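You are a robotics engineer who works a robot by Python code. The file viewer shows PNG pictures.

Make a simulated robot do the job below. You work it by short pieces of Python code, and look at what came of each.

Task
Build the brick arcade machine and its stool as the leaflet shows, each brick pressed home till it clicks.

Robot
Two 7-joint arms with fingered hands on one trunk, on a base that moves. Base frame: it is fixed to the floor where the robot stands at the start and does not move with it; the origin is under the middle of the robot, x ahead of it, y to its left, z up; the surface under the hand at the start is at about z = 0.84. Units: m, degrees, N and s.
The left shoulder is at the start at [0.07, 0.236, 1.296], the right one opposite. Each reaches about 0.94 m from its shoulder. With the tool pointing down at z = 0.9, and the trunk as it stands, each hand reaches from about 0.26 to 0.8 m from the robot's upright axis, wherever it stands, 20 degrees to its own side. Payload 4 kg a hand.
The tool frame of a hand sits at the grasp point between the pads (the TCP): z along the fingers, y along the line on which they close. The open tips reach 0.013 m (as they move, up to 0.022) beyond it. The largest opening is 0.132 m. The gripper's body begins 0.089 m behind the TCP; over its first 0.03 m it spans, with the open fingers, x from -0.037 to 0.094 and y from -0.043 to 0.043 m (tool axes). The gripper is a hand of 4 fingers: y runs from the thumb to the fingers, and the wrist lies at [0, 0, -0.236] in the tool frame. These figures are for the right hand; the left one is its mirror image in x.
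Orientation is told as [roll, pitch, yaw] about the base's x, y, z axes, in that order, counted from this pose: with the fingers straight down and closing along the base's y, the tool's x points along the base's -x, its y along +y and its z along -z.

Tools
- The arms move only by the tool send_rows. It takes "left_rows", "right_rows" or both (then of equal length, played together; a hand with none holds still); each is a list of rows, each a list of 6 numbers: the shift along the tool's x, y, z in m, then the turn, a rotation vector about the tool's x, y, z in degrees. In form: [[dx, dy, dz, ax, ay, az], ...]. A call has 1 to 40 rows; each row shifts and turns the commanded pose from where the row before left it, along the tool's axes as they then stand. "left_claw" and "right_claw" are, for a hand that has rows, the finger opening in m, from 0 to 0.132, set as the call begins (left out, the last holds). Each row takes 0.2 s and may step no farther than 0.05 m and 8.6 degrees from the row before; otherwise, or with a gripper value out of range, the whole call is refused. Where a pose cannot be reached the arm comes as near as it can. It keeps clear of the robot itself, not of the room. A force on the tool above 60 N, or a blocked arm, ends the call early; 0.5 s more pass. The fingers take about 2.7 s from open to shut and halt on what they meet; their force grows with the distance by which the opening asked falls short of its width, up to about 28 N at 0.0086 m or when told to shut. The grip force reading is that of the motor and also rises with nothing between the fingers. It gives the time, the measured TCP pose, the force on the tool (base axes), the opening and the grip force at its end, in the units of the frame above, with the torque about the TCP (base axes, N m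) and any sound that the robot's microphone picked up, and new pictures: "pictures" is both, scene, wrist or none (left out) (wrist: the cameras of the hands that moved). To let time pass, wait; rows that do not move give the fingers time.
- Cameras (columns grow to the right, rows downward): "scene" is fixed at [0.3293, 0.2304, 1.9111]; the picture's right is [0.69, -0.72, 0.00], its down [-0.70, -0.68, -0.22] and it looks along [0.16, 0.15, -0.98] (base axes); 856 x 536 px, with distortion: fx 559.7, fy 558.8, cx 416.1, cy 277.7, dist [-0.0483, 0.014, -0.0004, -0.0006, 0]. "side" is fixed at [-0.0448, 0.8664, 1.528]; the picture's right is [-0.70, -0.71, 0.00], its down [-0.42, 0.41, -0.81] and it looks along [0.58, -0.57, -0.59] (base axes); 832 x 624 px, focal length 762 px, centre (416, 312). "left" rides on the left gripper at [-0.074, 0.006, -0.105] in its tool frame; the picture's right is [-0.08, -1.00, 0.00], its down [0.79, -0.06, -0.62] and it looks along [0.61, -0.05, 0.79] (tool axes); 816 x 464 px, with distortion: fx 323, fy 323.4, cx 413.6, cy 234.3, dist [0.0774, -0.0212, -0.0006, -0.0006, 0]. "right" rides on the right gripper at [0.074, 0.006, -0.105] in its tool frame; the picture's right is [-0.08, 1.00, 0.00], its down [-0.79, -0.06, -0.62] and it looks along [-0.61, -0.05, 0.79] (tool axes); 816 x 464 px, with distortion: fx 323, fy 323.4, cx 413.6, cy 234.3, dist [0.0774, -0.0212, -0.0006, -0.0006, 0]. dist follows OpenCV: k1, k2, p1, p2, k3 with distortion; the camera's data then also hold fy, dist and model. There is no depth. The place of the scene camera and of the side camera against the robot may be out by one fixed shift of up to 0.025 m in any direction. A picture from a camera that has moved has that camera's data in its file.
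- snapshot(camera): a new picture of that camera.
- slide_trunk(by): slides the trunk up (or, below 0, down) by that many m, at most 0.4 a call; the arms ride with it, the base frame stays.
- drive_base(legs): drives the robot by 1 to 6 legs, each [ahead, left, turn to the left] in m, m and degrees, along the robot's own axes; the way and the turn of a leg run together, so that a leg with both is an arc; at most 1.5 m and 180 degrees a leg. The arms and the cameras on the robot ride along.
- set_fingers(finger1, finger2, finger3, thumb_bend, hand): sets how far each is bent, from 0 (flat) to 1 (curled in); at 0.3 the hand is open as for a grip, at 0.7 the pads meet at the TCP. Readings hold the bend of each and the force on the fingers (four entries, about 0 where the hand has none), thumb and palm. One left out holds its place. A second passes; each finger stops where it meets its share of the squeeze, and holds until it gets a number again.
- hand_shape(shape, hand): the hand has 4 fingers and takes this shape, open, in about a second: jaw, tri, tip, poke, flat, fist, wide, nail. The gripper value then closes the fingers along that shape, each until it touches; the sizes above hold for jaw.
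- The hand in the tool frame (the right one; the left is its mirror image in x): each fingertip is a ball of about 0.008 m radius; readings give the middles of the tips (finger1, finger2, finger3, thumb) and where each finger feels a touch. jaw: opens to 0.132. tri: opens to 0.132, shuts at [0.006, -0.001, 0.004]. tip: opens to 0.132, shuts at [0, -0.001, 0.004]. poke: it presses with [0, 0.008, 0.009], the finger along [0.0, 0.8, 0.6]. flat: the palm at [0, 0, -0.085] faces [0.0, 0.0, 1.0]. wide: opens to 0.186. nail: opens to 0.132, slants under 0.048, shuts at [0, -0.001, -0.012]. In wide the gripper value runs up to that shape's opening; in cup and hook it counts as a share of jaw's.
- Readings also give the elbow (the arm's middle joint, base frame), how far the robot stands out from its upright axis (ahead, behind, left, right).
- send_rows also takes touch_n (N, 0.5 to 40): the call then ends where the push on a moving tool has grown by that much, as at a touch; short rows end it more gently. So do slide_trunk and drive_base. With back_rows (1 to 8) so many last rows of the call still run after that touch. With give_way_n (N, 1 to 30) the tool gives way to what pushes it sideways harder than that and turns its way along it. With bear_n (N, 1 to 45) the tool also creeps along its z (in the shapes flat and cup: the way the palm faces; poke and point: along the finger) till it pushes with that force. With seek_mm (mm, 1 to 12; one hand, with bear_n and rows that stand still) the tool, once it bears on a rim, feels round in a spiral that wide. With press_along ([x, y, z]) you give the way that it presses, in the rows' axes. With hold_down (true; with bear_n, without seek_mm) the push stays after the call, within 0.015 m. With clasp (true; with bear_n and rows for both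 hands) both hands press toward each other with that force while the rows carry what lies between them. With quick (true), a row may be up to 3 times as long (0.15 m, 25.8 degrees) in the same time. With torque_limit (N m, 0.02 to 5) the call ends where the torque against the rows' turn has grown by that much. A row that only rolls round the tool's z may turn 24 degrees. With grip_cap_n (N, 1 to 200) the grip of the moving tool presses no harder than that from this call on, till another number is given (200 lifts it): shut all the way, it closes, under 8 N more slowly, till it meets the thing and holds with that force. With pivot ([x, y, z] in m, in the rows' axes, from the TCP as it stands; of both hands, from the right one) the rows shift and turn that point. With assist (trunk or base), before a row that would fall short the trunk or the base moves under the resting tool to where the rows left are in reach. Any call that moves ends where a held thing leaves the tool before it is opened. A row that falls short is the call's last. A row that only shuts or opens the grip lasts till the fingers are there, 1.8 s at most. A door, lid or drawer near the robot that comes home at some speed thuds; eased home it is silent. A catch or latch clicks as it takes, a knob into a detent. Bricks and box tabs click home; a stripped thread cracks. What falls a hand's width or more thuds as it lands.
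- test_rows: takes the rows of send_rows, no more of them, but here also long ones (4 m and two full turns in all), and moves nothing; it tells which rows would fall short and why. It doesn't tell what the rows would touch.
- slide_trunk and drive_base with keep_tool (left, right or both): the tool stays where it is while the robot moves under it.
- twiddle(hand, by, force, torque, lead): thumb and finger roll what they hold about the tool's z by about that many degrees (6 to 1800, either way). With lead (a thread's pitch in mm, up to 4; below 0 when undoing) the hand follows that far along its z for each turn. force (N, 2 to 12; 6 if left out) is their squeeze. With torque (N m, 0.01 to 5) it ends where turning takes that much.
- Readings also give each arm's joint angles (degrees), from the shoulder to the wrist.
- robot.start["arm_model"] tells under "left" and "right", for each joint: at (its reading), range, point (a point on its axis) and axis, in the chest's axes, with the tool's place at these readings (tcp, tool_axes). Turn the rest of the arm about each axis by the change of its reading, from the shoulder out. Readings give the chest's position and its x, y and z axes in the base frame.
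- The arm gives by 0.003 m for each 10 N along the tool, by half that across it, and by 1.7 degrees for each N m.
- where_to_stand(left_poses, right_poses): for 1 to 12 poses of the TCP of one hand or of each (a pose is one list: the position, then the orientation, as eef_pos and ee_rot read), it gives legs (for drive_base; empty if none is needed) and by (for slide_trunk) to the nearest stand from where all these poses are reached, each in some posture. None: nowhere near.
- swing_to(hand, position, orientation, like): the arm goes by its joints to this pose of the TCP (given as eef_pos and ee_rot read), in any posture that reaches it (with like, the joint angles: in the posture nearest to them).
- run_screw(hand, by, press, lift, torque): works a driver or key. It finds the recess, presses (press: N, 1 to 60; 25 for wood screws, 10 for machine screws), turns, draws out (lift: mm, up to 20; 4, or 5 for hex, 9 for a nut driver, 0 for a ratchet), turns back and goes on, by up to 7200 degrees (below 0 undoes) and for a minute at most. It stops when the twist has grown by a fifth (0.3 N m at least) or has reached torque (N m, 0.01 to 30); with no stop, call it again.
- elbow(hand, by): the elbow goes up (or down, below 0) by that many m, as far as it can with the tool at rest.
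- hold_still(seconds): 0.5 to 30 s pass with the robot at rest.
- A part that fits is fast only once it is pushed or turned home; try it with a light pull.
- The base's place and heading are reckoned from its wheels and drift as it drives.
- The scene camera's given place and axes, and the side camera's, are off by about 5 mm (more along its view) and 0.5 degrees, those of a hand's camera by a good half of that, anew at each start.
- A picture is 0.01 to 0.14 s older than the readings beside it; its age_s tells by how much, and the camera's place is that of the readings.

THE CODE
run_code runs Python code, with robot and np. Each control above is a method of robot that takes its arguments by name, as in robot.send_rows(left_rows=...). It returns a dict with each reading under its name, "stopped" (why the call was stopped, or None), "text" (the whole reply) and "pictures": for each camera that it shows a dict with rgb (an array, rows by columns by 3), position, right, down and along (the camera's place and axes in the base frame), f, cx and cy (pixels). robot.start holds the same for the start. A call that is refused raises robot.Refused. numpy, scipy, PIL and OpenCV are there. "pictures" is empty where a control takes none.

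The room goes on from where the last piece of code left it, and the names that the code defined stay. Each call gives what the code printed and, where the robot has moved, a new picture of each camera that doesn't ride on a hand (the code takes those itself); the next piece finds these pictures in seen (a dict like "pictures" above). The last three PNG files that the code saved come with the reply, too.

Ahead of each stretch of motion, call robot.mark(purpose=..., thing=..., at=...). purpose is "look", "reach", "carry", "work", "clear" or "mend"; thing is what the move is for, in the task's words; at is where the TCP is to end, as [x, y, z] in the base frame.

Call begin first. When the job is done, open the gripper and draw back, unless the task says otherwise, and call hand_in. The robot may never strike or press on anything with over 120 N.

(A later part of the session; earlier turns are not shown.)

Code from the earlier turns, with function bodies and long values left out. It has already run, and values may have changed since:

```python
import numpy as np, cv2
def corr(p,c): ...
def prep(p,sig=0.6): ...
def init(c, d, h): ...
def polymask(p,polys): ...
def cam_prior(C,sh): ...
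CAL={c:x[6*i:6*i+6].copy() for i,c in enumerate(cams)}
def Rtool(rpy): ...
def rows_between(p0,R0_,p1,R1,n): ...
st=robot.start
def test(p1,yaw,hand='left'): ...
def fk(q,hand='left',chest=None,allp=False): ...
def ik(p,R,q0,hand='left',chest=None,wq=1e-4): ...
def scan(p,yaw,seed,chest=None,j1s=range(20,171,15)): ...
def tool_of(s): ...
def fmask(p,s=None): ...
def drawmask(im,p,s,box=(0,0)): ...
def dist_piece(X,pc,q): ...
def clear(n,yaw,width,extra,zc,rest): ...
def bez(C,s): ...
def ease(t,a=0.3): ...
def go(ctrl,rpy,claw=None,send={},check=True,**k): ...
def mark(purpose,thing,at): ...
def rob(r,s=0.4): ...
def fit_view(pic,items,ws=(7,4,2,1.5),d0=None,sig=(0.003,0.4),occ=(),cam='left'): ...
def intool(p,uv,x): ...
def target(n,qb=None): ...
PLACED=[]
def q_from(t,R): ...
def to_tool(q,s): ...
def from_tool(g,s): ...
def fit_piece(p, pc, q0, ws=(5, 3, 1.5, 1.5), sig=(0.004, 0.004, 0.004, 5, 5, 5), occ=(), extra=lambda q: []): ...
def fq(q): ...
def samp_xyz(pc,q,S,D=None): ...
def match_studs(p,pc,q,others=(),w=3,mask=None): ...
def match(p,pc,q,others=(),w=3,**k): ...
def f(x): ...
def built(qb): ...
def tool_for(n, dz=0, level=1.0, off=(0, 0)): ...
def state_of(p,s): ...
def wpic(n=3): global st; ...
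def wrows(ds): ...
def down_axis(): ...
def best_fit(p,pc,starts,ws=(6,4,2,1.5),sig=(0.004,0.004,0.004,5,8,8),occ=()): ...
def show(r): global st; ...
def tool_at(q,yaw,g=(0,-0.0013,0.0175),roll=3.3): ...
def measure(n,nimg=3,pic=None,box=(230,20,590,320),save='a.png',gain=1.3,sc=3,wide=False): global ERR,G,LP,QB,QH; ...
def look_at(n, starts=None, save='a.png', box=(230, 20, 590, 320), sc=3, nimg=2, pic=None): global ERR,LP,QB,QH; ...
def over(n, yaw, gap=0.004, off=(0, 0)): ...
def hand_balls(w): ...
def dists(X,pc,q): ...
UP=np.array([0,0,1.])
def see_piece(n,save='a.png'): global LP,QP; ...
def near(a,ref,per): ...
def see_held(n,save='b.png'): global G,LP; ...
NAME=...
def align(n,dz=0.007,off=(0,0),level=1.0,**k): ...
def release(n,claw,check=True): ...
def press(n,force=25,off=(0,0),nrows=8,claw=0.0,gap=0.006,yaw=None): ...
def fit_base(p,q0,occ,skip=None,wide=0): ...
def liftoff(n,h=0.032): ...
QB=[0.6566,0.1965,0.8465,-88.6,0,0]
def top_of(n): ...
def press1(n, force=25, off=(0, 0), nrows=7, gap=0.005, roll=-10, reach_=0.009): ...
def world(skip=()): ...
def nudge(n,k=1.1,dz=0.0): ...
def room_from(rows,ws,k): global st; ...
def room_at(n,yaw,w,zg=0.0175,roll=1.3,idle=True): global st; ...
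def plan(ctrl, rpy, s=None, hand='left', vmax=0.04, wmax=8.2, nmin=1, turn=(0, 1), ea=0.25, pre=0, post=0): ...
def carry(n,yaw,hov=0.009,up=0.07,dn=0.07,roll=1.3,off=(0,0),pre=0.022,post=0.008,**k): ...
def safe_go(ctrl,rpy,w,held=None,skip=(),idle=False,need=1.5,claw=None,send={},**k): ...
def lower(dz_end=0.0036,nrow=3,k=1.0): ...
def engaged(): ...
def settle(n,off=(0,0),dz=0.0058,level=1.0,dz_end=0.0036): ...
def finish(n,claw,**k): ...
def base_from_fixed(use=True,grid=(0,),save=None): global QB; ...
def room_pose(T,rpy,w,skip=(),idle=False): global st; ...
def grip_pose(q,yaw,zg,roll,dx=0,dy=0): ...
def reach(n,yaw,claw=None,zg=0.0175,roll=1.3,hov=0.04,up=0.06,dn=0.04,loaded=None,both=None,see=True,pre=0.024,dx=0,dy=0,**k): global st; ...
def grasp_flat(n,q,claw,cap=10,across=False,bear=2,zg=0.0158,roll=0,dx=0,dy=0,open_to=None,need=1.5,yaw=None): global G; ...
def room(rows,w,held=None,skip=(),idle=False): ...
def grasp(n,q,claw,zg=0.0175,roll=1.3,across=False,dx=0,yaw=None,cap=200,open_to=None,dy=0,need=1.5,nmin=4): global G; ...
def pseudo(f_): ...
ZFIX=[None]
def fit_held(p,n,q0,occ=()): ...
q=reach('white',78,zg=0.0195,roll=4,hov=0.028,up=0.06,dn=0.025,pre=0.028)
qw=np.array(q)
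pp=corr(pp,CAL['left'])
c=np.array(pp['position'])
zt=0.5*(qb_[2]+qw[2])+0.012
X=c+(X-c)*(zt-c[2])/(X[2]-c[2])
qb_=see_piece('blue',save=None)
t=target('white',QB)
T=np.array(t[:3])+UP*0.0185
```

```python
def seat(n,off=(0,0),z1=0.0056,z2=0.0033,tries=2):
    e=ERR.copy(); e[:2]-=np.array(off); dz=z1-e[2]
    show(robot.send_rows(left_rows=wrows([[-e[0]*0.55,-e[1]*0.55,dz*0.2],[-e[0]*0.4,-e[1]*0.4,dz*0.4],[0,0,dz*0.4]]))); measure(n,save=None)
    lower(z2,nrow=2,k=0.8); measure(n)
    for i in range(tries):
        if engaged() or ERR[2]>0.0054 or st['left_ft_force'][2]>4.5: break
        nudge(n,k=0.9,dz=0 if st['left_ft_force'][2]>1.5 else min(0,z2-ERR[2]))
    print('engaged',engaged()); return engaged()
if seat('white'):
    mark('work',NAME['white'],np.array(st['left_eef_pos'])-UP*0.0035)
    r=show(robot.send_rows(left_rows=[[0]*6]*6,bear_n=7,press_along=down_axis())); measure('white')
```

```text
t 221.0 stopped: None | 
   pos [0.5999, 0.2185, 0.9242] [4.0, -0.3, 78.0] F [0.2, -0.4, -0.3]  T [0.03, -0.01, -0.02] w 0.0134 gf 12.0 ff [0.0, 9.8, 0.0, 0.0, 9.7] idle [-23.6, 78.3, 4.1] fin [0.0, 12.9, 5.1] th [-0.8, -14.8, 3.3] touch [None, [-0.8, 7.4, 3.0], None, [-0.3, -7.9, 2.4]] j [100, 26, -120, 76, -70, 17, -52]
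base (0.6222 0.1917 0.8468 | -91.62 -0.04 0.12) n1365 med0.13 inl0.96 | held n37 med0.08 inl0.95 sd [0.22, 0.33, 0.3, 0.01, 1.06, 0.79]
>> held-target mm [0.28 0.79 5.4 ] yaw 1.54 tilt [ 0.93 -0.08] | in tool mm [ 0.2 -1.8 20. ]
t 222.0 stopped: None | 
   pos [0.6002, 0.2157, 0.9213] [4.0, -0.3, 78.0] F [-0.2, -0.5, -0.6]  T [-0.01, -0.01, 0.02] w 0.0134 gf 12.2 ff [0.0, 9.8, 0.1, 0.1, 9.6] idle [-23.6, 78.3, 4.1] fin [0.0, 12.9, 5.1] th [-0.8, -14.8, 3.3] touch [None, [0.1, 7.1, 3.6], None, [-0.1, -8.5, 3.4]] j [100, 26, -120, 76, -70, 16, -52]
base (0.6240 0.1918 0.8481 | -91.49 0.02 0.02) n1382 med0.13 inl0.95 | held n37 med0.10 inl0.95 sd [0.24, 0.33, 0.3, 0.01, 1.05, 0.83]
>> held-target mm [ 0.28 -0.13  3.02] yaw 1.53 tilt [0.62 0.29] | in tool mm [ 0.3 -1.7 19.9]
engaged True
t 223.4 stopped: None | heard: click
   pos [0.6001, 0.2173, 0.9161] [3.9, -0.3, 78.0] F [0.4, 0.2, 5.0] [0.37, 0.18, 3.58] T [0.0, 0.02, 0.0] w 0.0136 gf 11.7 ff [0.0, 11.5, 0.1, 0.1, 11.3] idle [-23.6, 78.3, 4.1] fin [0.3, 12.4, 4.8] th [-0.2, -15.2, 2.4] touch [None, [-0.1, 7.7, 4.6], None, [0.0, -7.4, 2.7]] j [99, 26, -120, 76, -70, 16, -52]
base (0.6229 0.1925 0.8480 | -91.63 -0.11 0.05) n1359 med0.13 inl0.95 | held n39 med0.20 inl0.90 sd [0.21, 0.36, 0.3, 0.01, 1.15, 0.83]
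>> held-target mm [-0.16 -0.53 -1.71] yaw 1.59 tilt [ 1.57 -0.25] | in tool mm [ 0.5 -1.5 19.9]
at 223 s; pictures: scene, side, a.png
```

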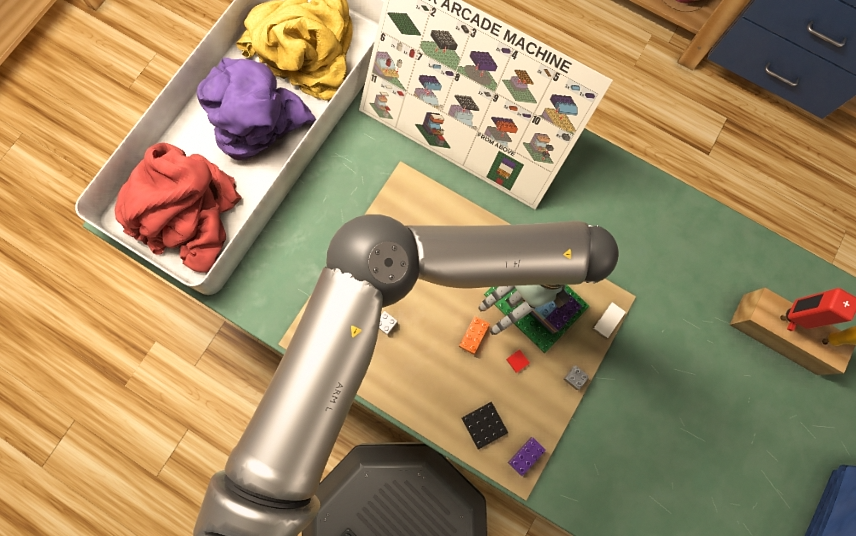

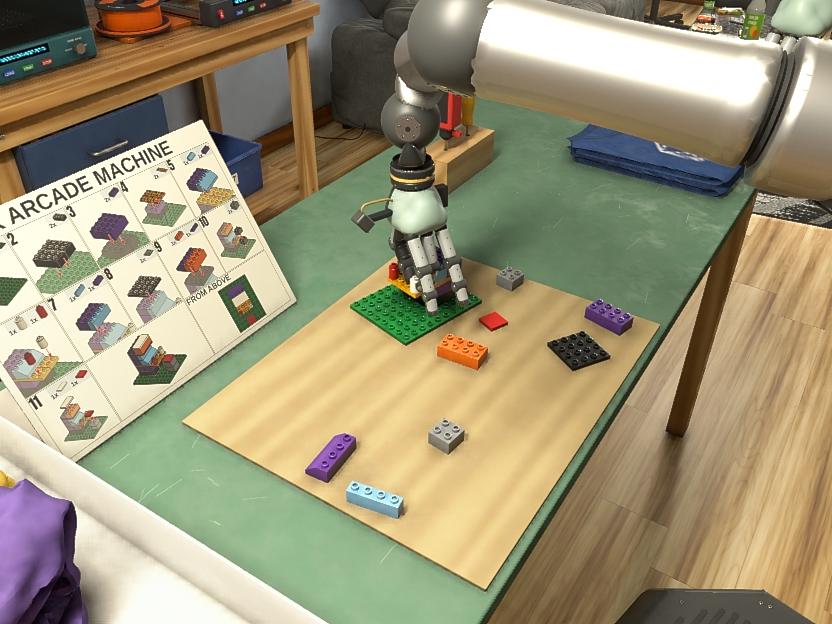

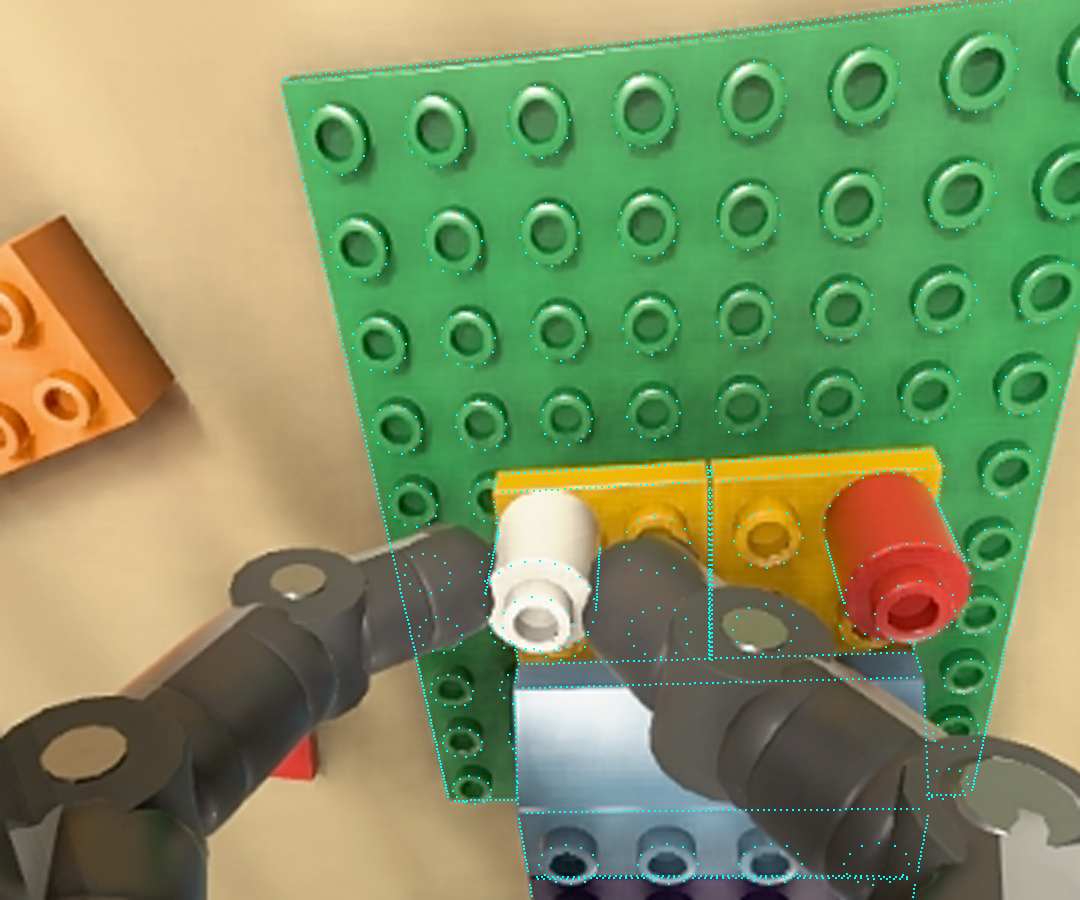

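```python
PLACED.append('white'); mark('clear',NAME['white'],np.array(st['left_eef_pos'])+UP*0.03)
show(robot.send_rows(left_rows=wrows([[0,0,0.002],[0,0,0],[0,0,0.0005],[0,0,0.004],[0,0,0.012],[0,0,0.014]]),left_claw=0.025)); ERR[2]=0; look_at('white',save='b.png')
print(room_at('purD',88.65,0.078))
q=reach('purD',88.65,claw=0.078,up=0.03,dn=0.05,pre=0.004)
base_from_fixed()
```

```text
t 225.1 stopped: None | 
   pos [0.6008, 0.2173, 0.9475] [4.0, -0.2, 77.9] F [0.3, -0.1, 0.0]  T [0.01, 0.04, 0.02] w 0.0251 gf 0.1 ff [0.2, 0.0, 0.0, 0.1, 0.0] idle [-23.8, 100.1, -9.7] fin [-0.1, 20.8, 4.6] th [-0.2, -21.8, 3.7] touch  j [102, 26, -119, 77, -72, 18, -52]
base (0.6225 0.1918 0.8467 | -91.48 -0.05 0.06) n1449 med0.11 inl0.97 | piece n65 med0.11 inl0.95 sd [0.22, 0.59, 1.17, 0.01, 1.14, 0.68]
>> piece-target mm [0.11 0.34 0.24] ang [ 0.    0.11 -0.03] in tool [ 0.1 -3.3 48.2]
[(np.float64(44.6), 'bplate', 'row0.2', 'ball14'), (np.float64(91.3), 'greyB', 'row0.2', 'ball5'), (np.float64(114.6), 'rtile', 'row0.2', 'ball4')]
room after row 3 [(20.2, 'purD', 'row9.0', 'ball3'), (25.0, 'bslope', 'row0.2', 'ball3')]
t 228.0 stopped: None | 
   pos [0.3929, 0.013, 0.9049] [1.5, -0.1, 88.8] F [0.0, -0.2, 0.2]  T [0.0, 0.02, 0.01] w 0.077 gf 0.0 ff [0.0, 0.1, 0.1, 0.1, 0.0] idle [-22.1, 101.6, -11.8] fin [0.5, 46.6, 4.1] th [-0.2, -48.1, 3.7] touch  j [96, 12, -111, 113, -70, -1, 9]
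   rows 12 err mm [ 1.3 -2.2  1.1]
piece purD (0.3929 0.0150 0.8477 | 179.02 -0.09 0.04) moved mm [ 1.2 -0.2  1.3] yaw 0.36 {'n': 312, 'med': 0.12, 'inl': 0.98, 'sd': array([0.06, 0.12, 0.23, 0.16, 0.14, 0.14])}
   scene (0.6220 0.1917 0.8468 | -91.40) 267 0.94 0.12
   side (0.6217 0.1919 0.8468 | -91.51) 297 0.93 0.13
   work moved mm [-0.9  0.1] deg -0.0
at 228 s; pictures: scene, side, b.png, a.png
```

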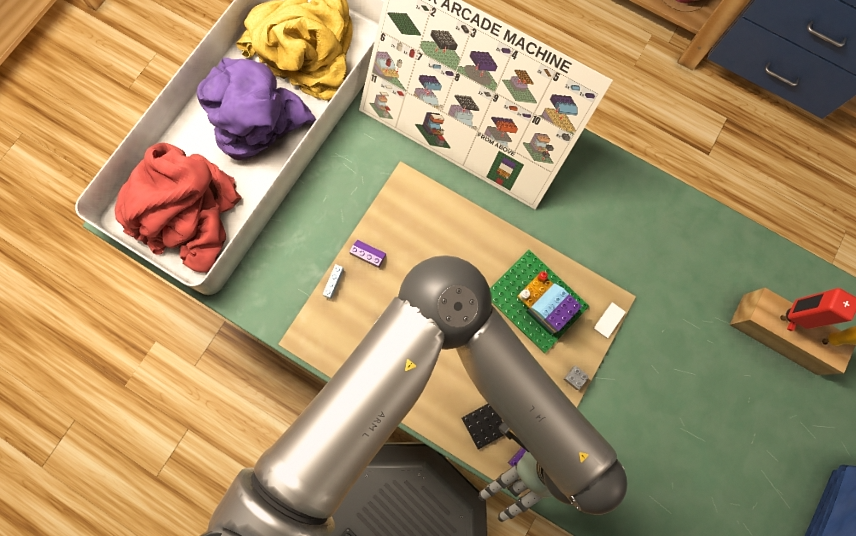

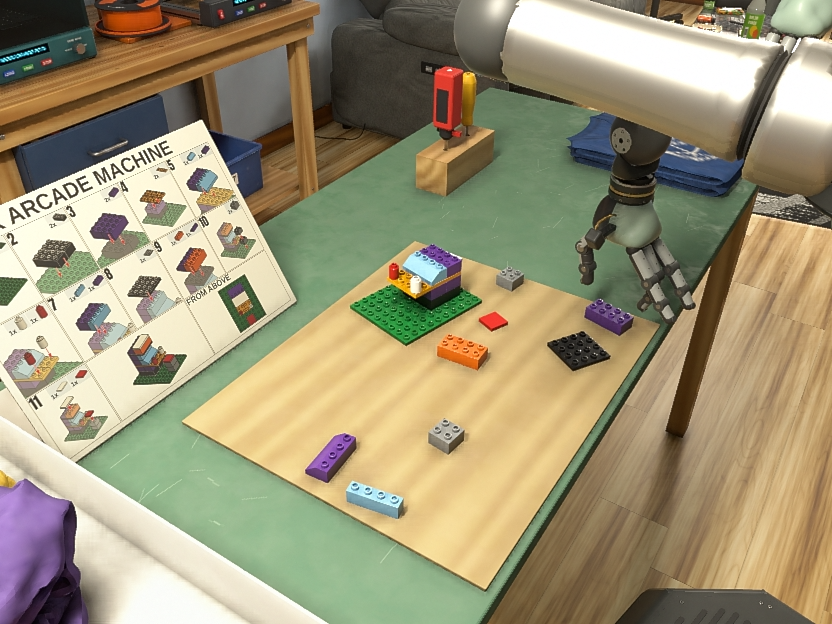

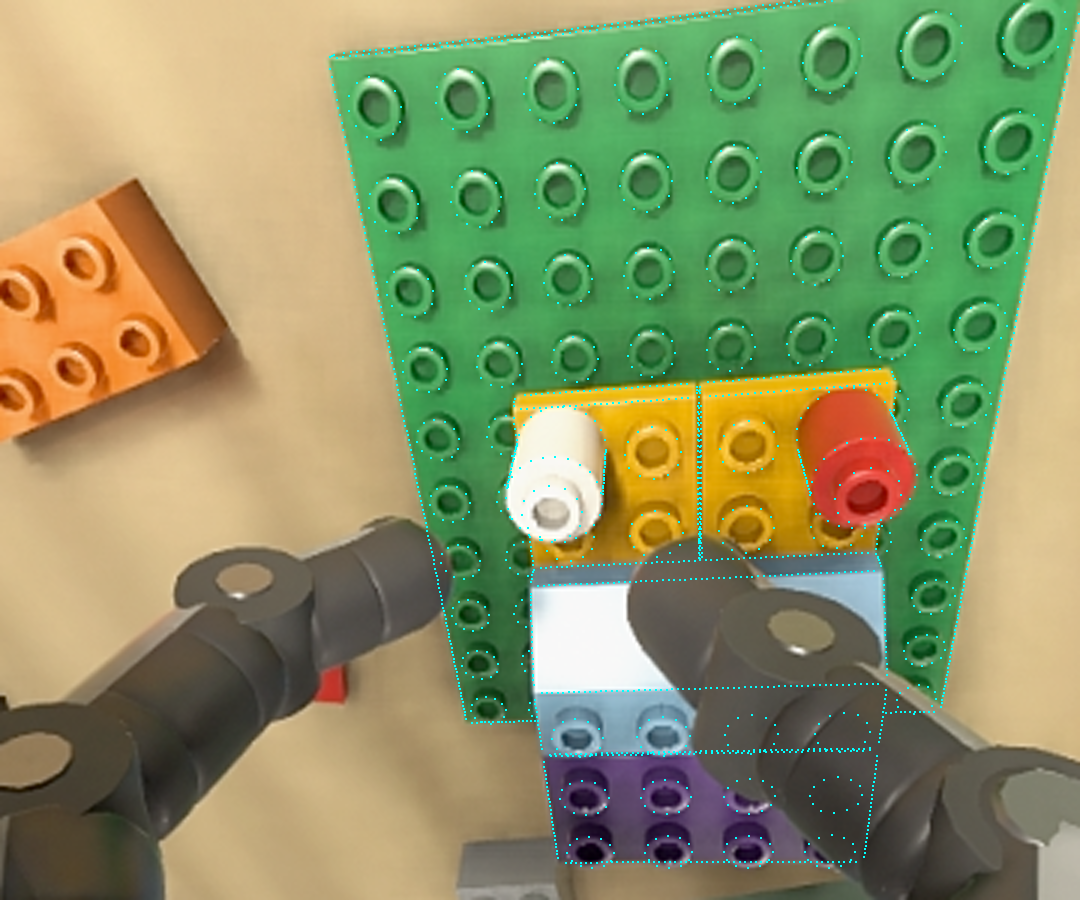

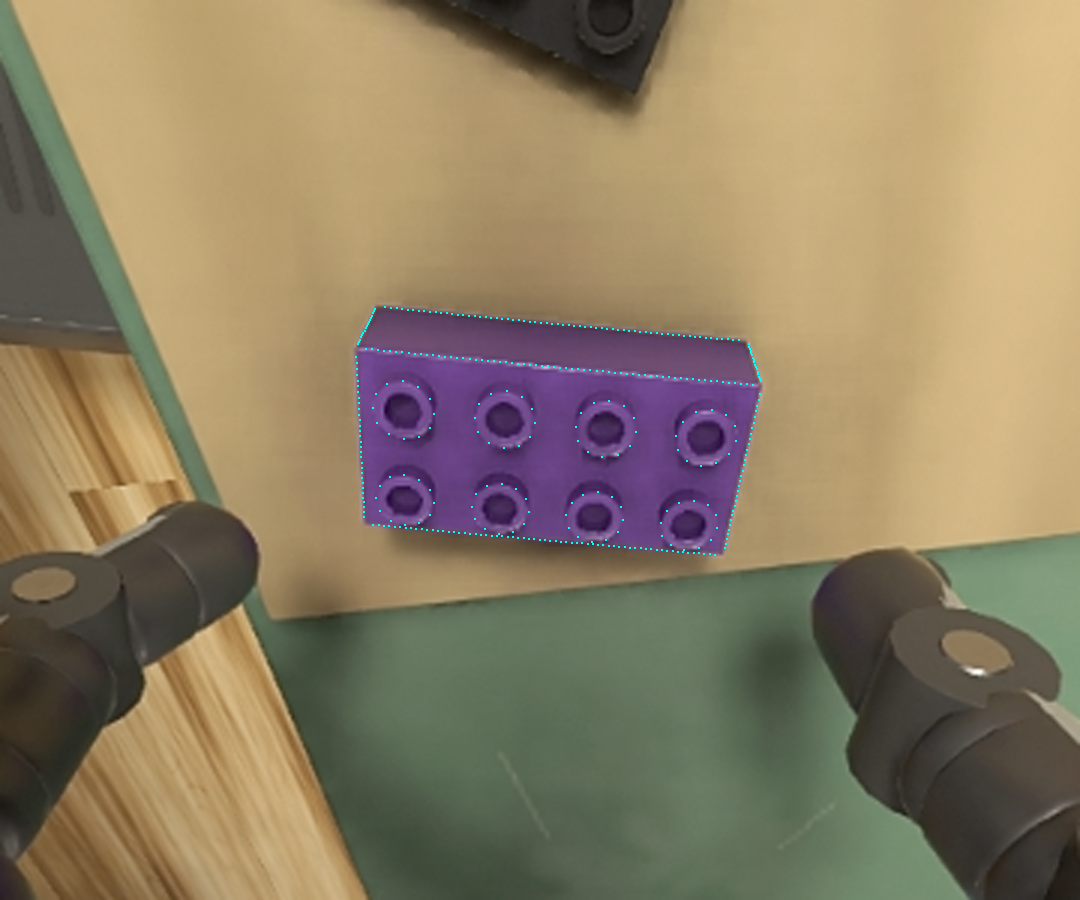

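```python
grasp('purD',q,0.042)
assert abs(st['left_gripper_width']-0.0563)<0.003
carry('purD',88.6,up=0.10,dn=0.06)
```

```text
room [(56.6, 'bplate', 'row4.0', 'ball3'), (90.7, 'greyB', 'row4.0', 'ball5')]
t 229.1 stopped: None | 
   pos [0.3922, 0.016, 0.8653] [1.3, 0.2, 88.9] F [0.2, -0.4, -0.2]  T [-0.01, 0.01, 0.0] w 0.077 gf 0.1 ff [0.0, 0.0, 0.0, 0.0, 0.0] idle [-22.1, 101.6, -11.8] fin [0.5, 46.6, 4.1] th [-0.2, -48.1, 3.7] touch  j [92, 12, -114, 110, -67, -5, 6]
   rows 4 err mm [-0.6  1.   0.1]
t 230.4 stopped: None | 
   pos [0.3922, 0.0161, 0.8656] [1.3, 0.2, 88.9] F [-0.9, -0.2, -0.3] [0.03, -0.26, -0.21] T [0.0, -0.03, 0.0] w 0.0567 gf 27.6 ff [0.1, 27.6, 0.0, 0.1, 27.6] idle [-23.6, 92.3, -2.7] fin [0.0, 36.1, 5.3] th [0.6, -38.1, 3.0] touch [None, [-0.1, 32.2, 4.8], None, [0.4, -32.1, 2.3]] j [92, 12, -114, 110, -67, -5, 6]
held (0.3918 0.0167 0.8472 | 178.84 -0.37 0.01) {'n': 295, 'med': 0.17, 'inl': 0.98, 'sd': array([0.09, 0.14, 0.17, 0.23, 0.24, 0.33])} in tool [ 0.3 -0.5 17.1]
room [(4.8, 'bslope', 'row12.0', 'ball20'), (4.8, 'purC', 'row12.0', 'ball20')]
t 233.3 stopped: None | 
   pos [0.6216, 0.1433, 0.9431] [1.1, -0.1, 88.8] F [-0.8, 0.4, -0.5]  T [0.0, -0.03, -0.01] w 0.0563 gf 28.3 ff [0.0, 27.4, 0.0, 0.1, 27.5] idle [-22.8, 77.9, 3.9] fin [0.0, 36.1, 5.3] th [0.6, -38.1, 3.0] touch [None, [-0.5, 32.9, 5.0], None, [-0.6, -31.8, 2.6]] j [103, 16, -122, 73, -66, 20, -34]
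   rows 12 err mm [ 0.3 -0.9 -0.6]
base (0.6230 0.1921 0.8470 | -91.50 -0.03 0.05) n858 med0.13 inl0.91 | held n292 med0.15 inl0.95 sd [0.09, 0.14, 0.16, 0.24, 0.25, 0.33]
>> held-target mm [0.51 0.08 9.76] yaw 0.50 tilt [ 1.56 -0.12] | in tool mm [ 0.  -0.5 17. ]
at 233 s; pictures: scene, side, b.png, a.png
```

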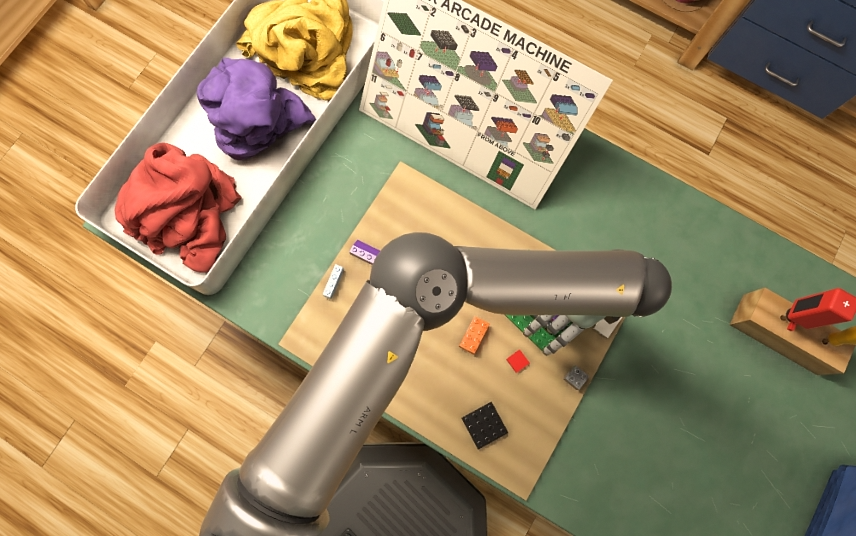

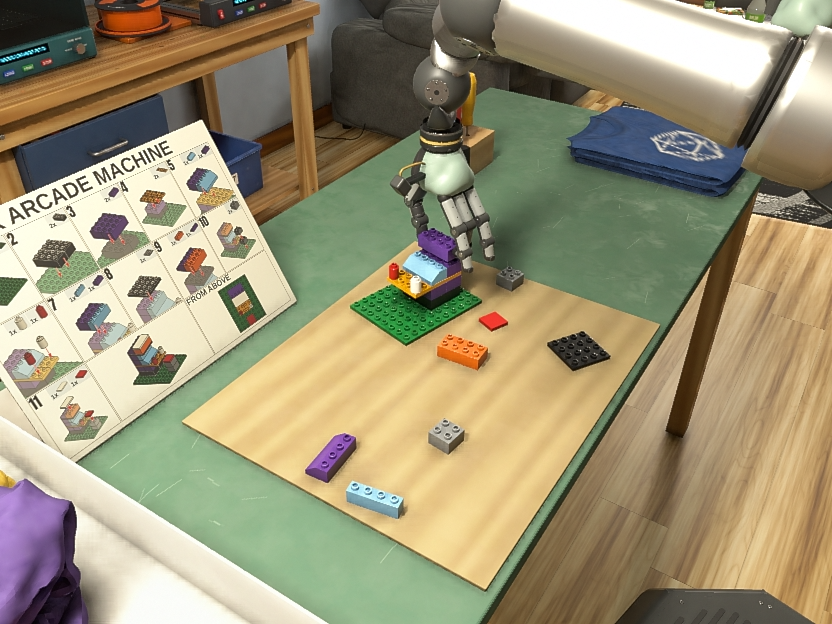

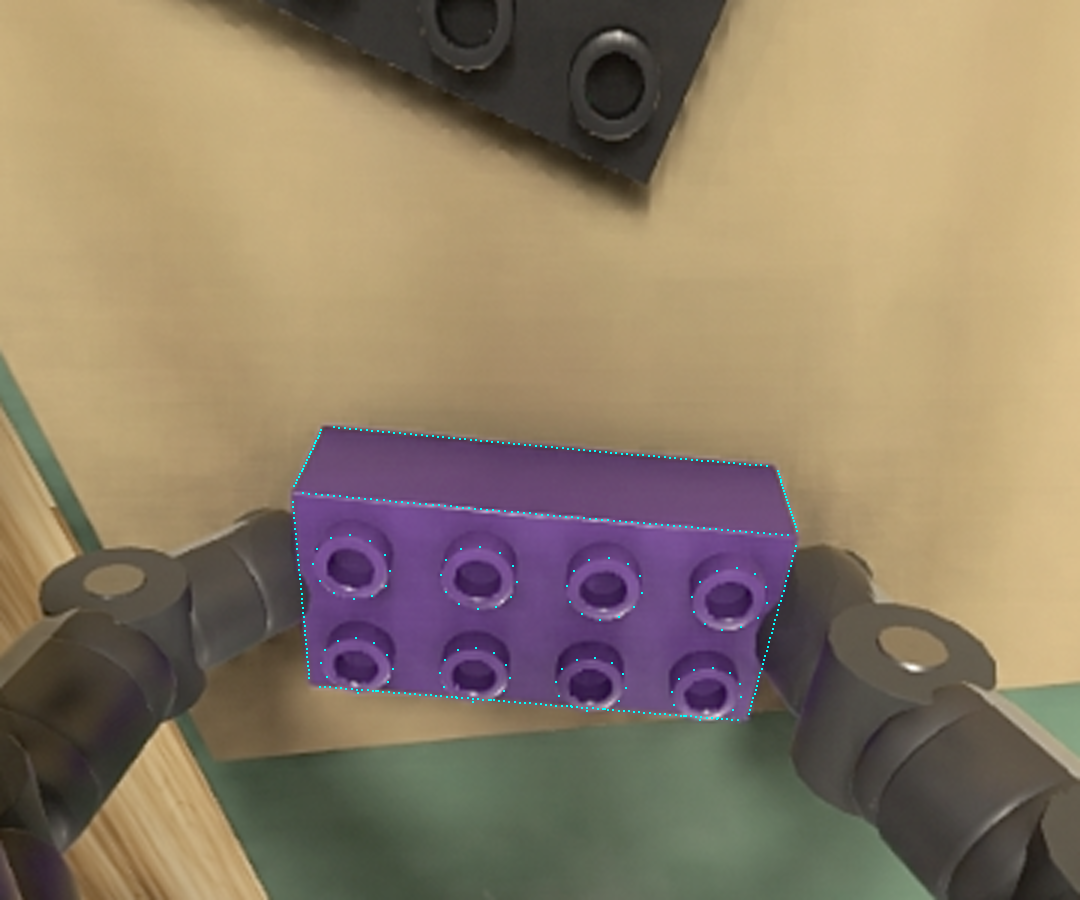

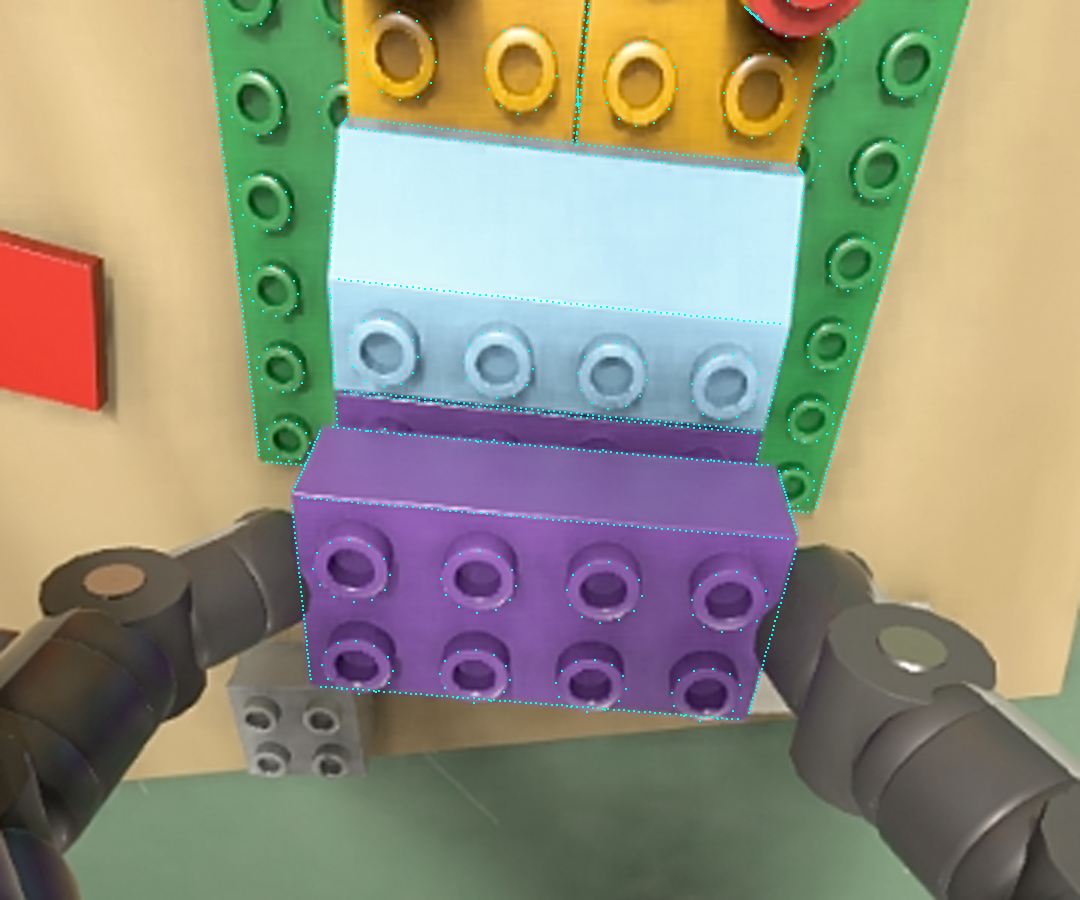

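```python
settle('purD')
if not engaged() and ERR[2]<0.0054 and st['left_ft_force'][2]<4.5: nudge('purD',k=0.9,dz=0 if st['left_ft_force'][2]>1.5 else min(0,0.0033-ERR[2]))
print(engaged())
if engaged(): finish('purD',0.078,roll=-2)
```

```text
t 234.3 stopped: None | 
   pos [0.6225, 0.1437, 0.94] [1.4, 1.5, 88.3] F [-0.8, -1.1, -0.7]  T [0.01, 0.0, 0.0] w 0.0563 gf 27.6 ff [0.0, 27.4, 0.0, 0.1, 27.4] idle [-22.8, 77.9, 3.9] fin [0.0, 36.1, 5.3] th [0.6, -38.1, 3.0] touch [None, [0.0, 32.8, 5.3], None, [0.2, -31.9, 2.7]] j [102, 18, -122, 73, -65, 21, -35]
   rows 3 err mm [ 0.8 -0.9 -0.2]
base (0.6228 0.1926 0.8468 | -91.46 0.05 -0.03) n841 med0.14 inl0.90 | held n294 med0.14 inl0.94 sd [0.09, 0.15, 0.16, 0.25, 0.26, 0.33]
>> held-target mm [ 0.06 -0.31  5.58] yaw 0.00 tilt [-0.14  0.01] | in tool mm [ 0.1 -0.5 17.1]
t 235.2 stopped: None | 
   pos [0.6211, 0.1447, 0.9385] [1.3, 1.5, 88.4] F [-0.2, -0.5, 0.4]  T [-0.02, 0.01, 0.01] w 0.0564 gf 27.9 ff [0.1, 27.4, 0.0, 0.0, 27.5] idle [-22.8, 77.9, 3.9] fin [0.0, 36.1, 5.3] th [0.6, -38.1, 3.0] touch [None, [0.2, 31.6, 5.0], None, [0.3, -31.4, 2.2]] j [102, 18, -122, 74, -65, 20, -35]
base (0.6216 0.1923 0.8466 | -91.59 0.03 -0.04) n861 med0.14 inl0.90 | held n292 med0.13 inl0.94 sd [0.09, 0.16, 0.17, 0.25, 0.27, 0.33]
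>> held-target mm [0.05 0.28 4.17] yaw 0.12 tilt [-0.72  0.01] | in tool mm [ 0.3 -0.5 17. ]
engaged True
True
t 236.5 stopped: None | 
   pos [0.622, 0.1448, 0.9368] [1.3, 1.5, 88.2] F [0.9, 0.1, -0.5] [0.17, -0.13, 0.13] T [-0.01, 0.01, -0.01] w 0.084 gf 0.2 ff [0.0, 0.1, 0.0, 0.0, 0.0] idle [-23.5, 96.2, -5.8] fin [0.3, 47.4, 4.5] th [0.2, -49.6, 4.9] touch  j [102, 18, -122, 73, -65, 20, -35]
base (0.6228 0.1935 0.8478 | -91.56 0.07 0.01) n860 med0.14 inl0.90 | piece n334 med0.15 inl0.98 sd [0.08, 0.13, 0.13, 0.22, 0.25, 0.3]
>> piece-target mm [-0.01  0.06  3.88] ang [-0.09 -1.15 -0.48] in tool [ 0.1 -0.2 16.5]
room [(5.3, 'purD', 'row6.0', 'ball0'), (13.9, 'purC', 'row0.2', 'ball3')]
t 238.2 stopped: None | 
   pos [0.6681, 0.1423, 0.9651] [-1.7, 0.2, 88.3] F [0.5, 0.3, -0.6]  T [0.0, 0.0, 0.04] w 0.078 gf 0.1 ff [0.1, 0.0, 0.0, 0.0, 0.0] idle [-22.7, 99.0, -9.3] fin [0.3, 47.4, 4.5] th [-0.1, -48.2, 2.5] touch  j [103, 12, -124, 62, -66, 24, -40]
   rows 6 err mm [-0.6 -1.8 -0.4]
t 239.8 stopped: None | heard: click
   pos [0.669, 0.1422, 0.9489] [-0.7, 0.3, 88.5] F [0.5, 2.2, 23.9] [0.52, 0.46, 11.18] T [0.08, 1.18, -0.13] w 0.0768 gf 0.0 ff [0.1, 25.1, 0.1, 0.0, 0.0] idle [-22.7, 99.0, -9.3] fin [-0.1, 46.6, 4.3] th [-0.1, -48.2, 2.5] touch [None, [-0.9, 48.9, 12.5], None, None] j [101, 10, -125, 58, -66, 26, -41]
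base (0.6220 0.1927 0.8470 | -91.67 0.11 -0.03) n815 med0.17 inl0.88 | piece n247 med0.21 inl0.83 sd [0.14, 0.18, 0.27, 0.2, 0.37, 0.32]
>> piece-target mm [ 0.3   1.06 -0.3 ] ang [ 0.29  3.3  -0.94] in tool [-2.  47.7 31.8]
click True
['blackB', 'blackA', 'purB', 'purA', 'yelA', 'yelB', 'purC', 'bslope', 'red', 'white', 'purD']
at 240 s; pictures: scene, side, b.png, a.png
```

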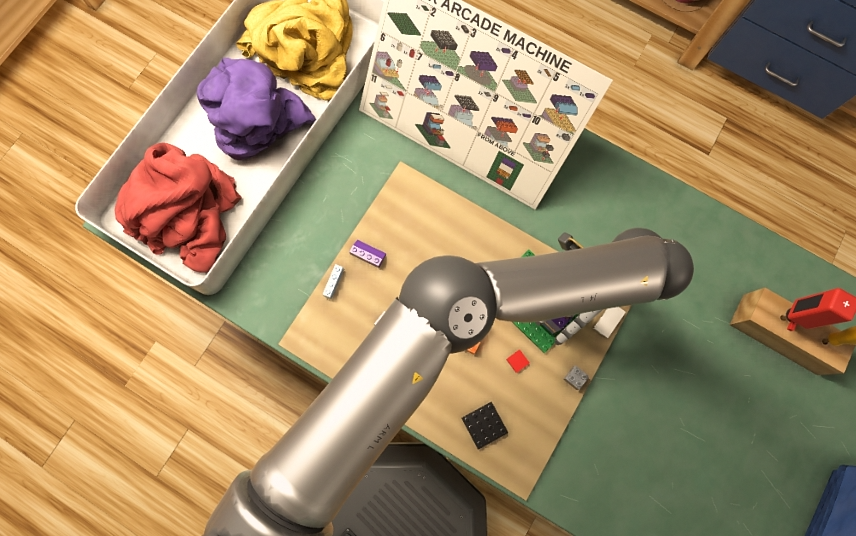

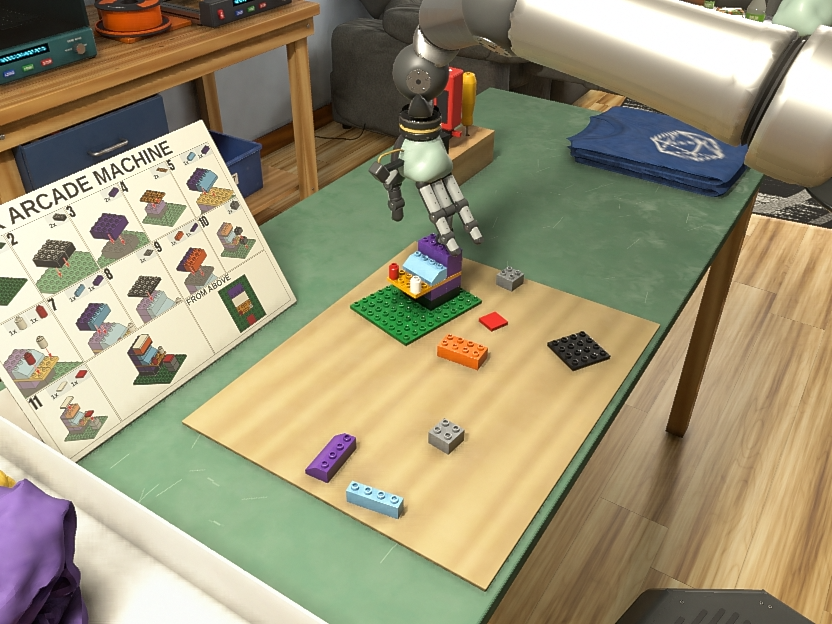

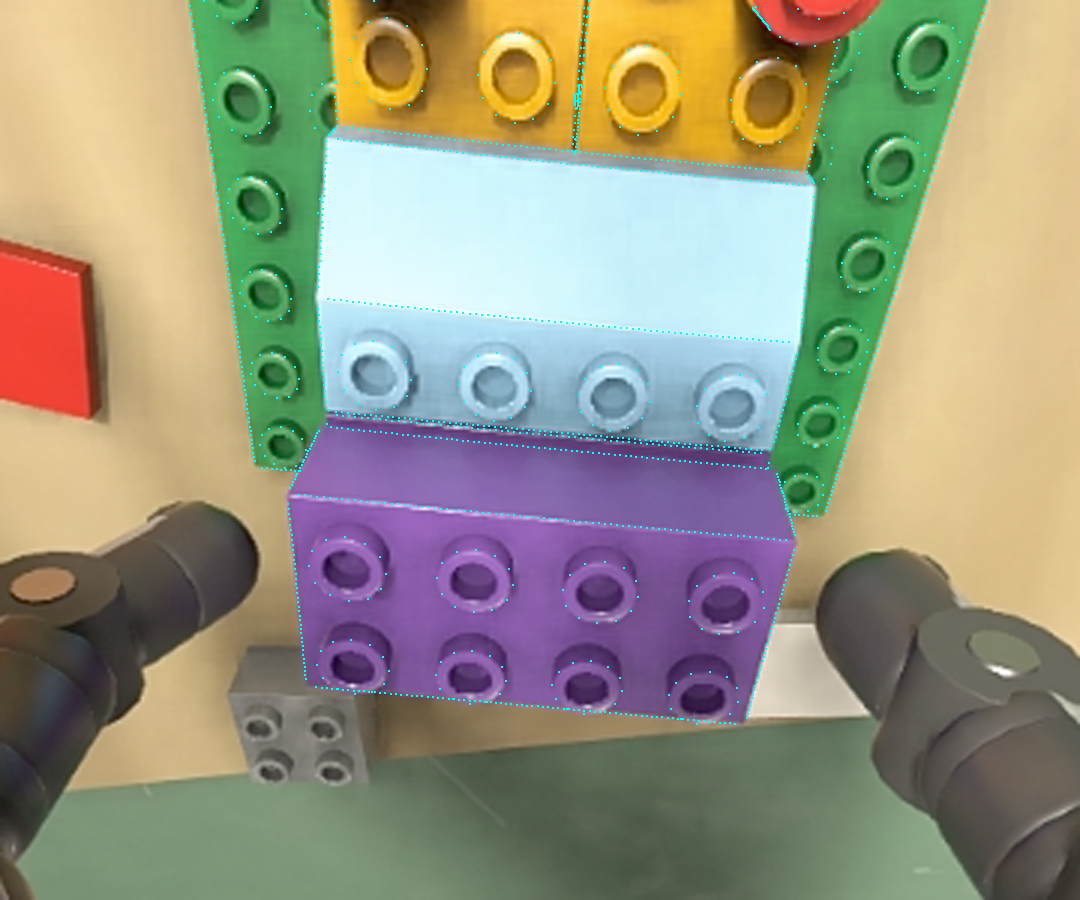

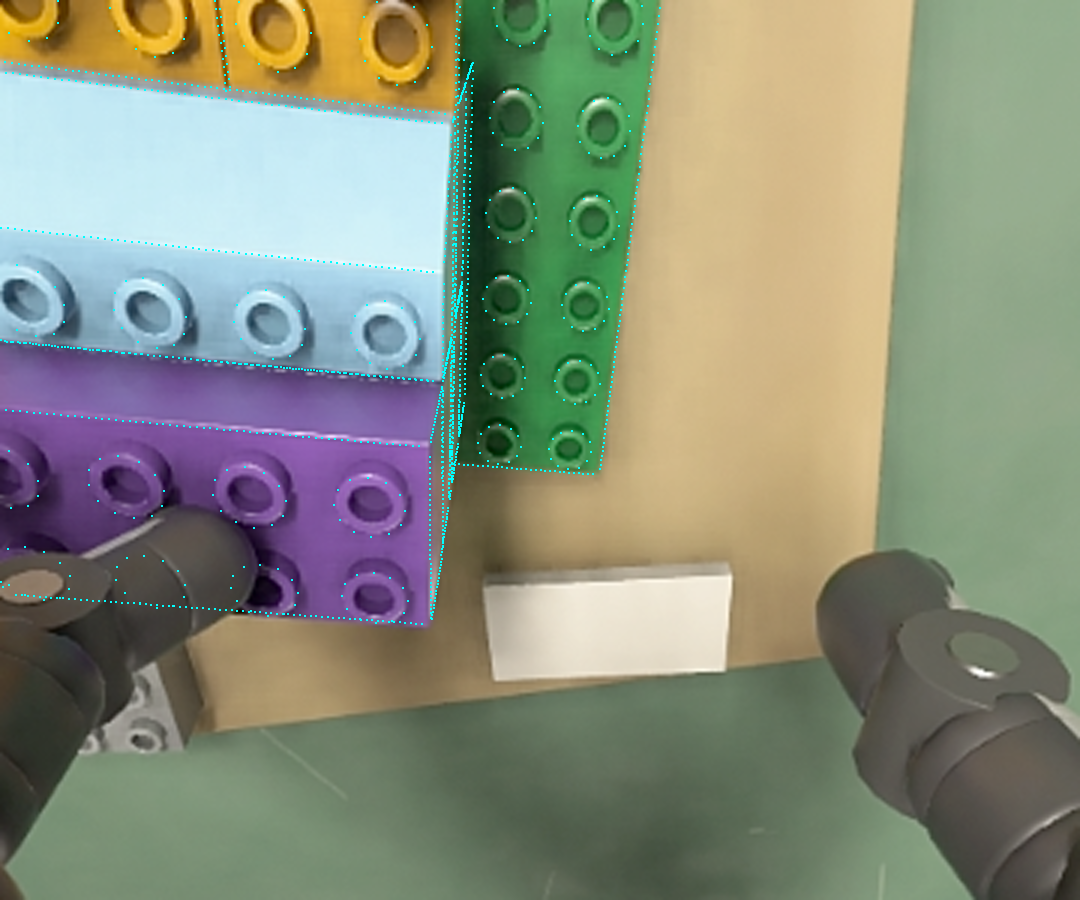

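```python
print(room_at('blue',112.6,0.078))
q=reach('blue',112.6,loaded=(0.010,-2),up=0.055,dn=0.06,hov=0.035,pre=0.028,dx=-0.001)
base_from_fixed()
```

```text
[(np.float64(6.5), 'pslope', 'row0.2', 'ball4'), (np.float64(75.3), 'greyA', 'row0.2', 'ball19'), (np.float64(238.4), 'orange', 'row0.2', 'ball19')]
room after row 3 [(19.4, 'blue', 'row16.0', 'ball3'), (20.8, 'pslope', 'row16.0', 'ball3')]
t 244.6 stopped: None | 
   pos [0.3784, 0.4988, 0.898] [1.4, -0.1, 112.3] F [0.1, 0.5, -0.1]  T [-0.02, -0.01, -0.01] w 0.0786 gf 0.1 ff [0.1, 0.0, 0.0, 0.1, 0.1] idle [-22.7, 99.0, -9.3] fin [0.3, 47.2, 5.6] th [-0.1, -48.2, 2.5] touch  j [116, 85, -133, 108, -74, -2, -46]
   rows 19 err mm [ 1.7 -0.6 -0.8]
piece blue (0.3775 0.4979 0.8457 | -157.23 -0.03 -0.00) moved mm [ 0.3 -0.7 -0.6] yaw -0.16 {'n': 215, 'med': 0.1, 'inl': 0.98, 'sd': array([0.09, 0.15, 0.28, 0.17, 0.14, 0.14])}
   scene (0.6218 0.1920 0.8468 | -91.49) 288 0.91 0.13
   side (0.6223 0.1937 0.8468 | -90.60) 102 0.87 0.23
   scene (0.6218 0.1920 0.8468 | -91.48) 287 0.91 0.13
   side (0.6094 0.2078 0.8468 | -89.44) 119 0.84 0.29
   work moved mm [-0.2 -0.7] deg 0.2
at 245 s; pictures: scene, side, a.png
```

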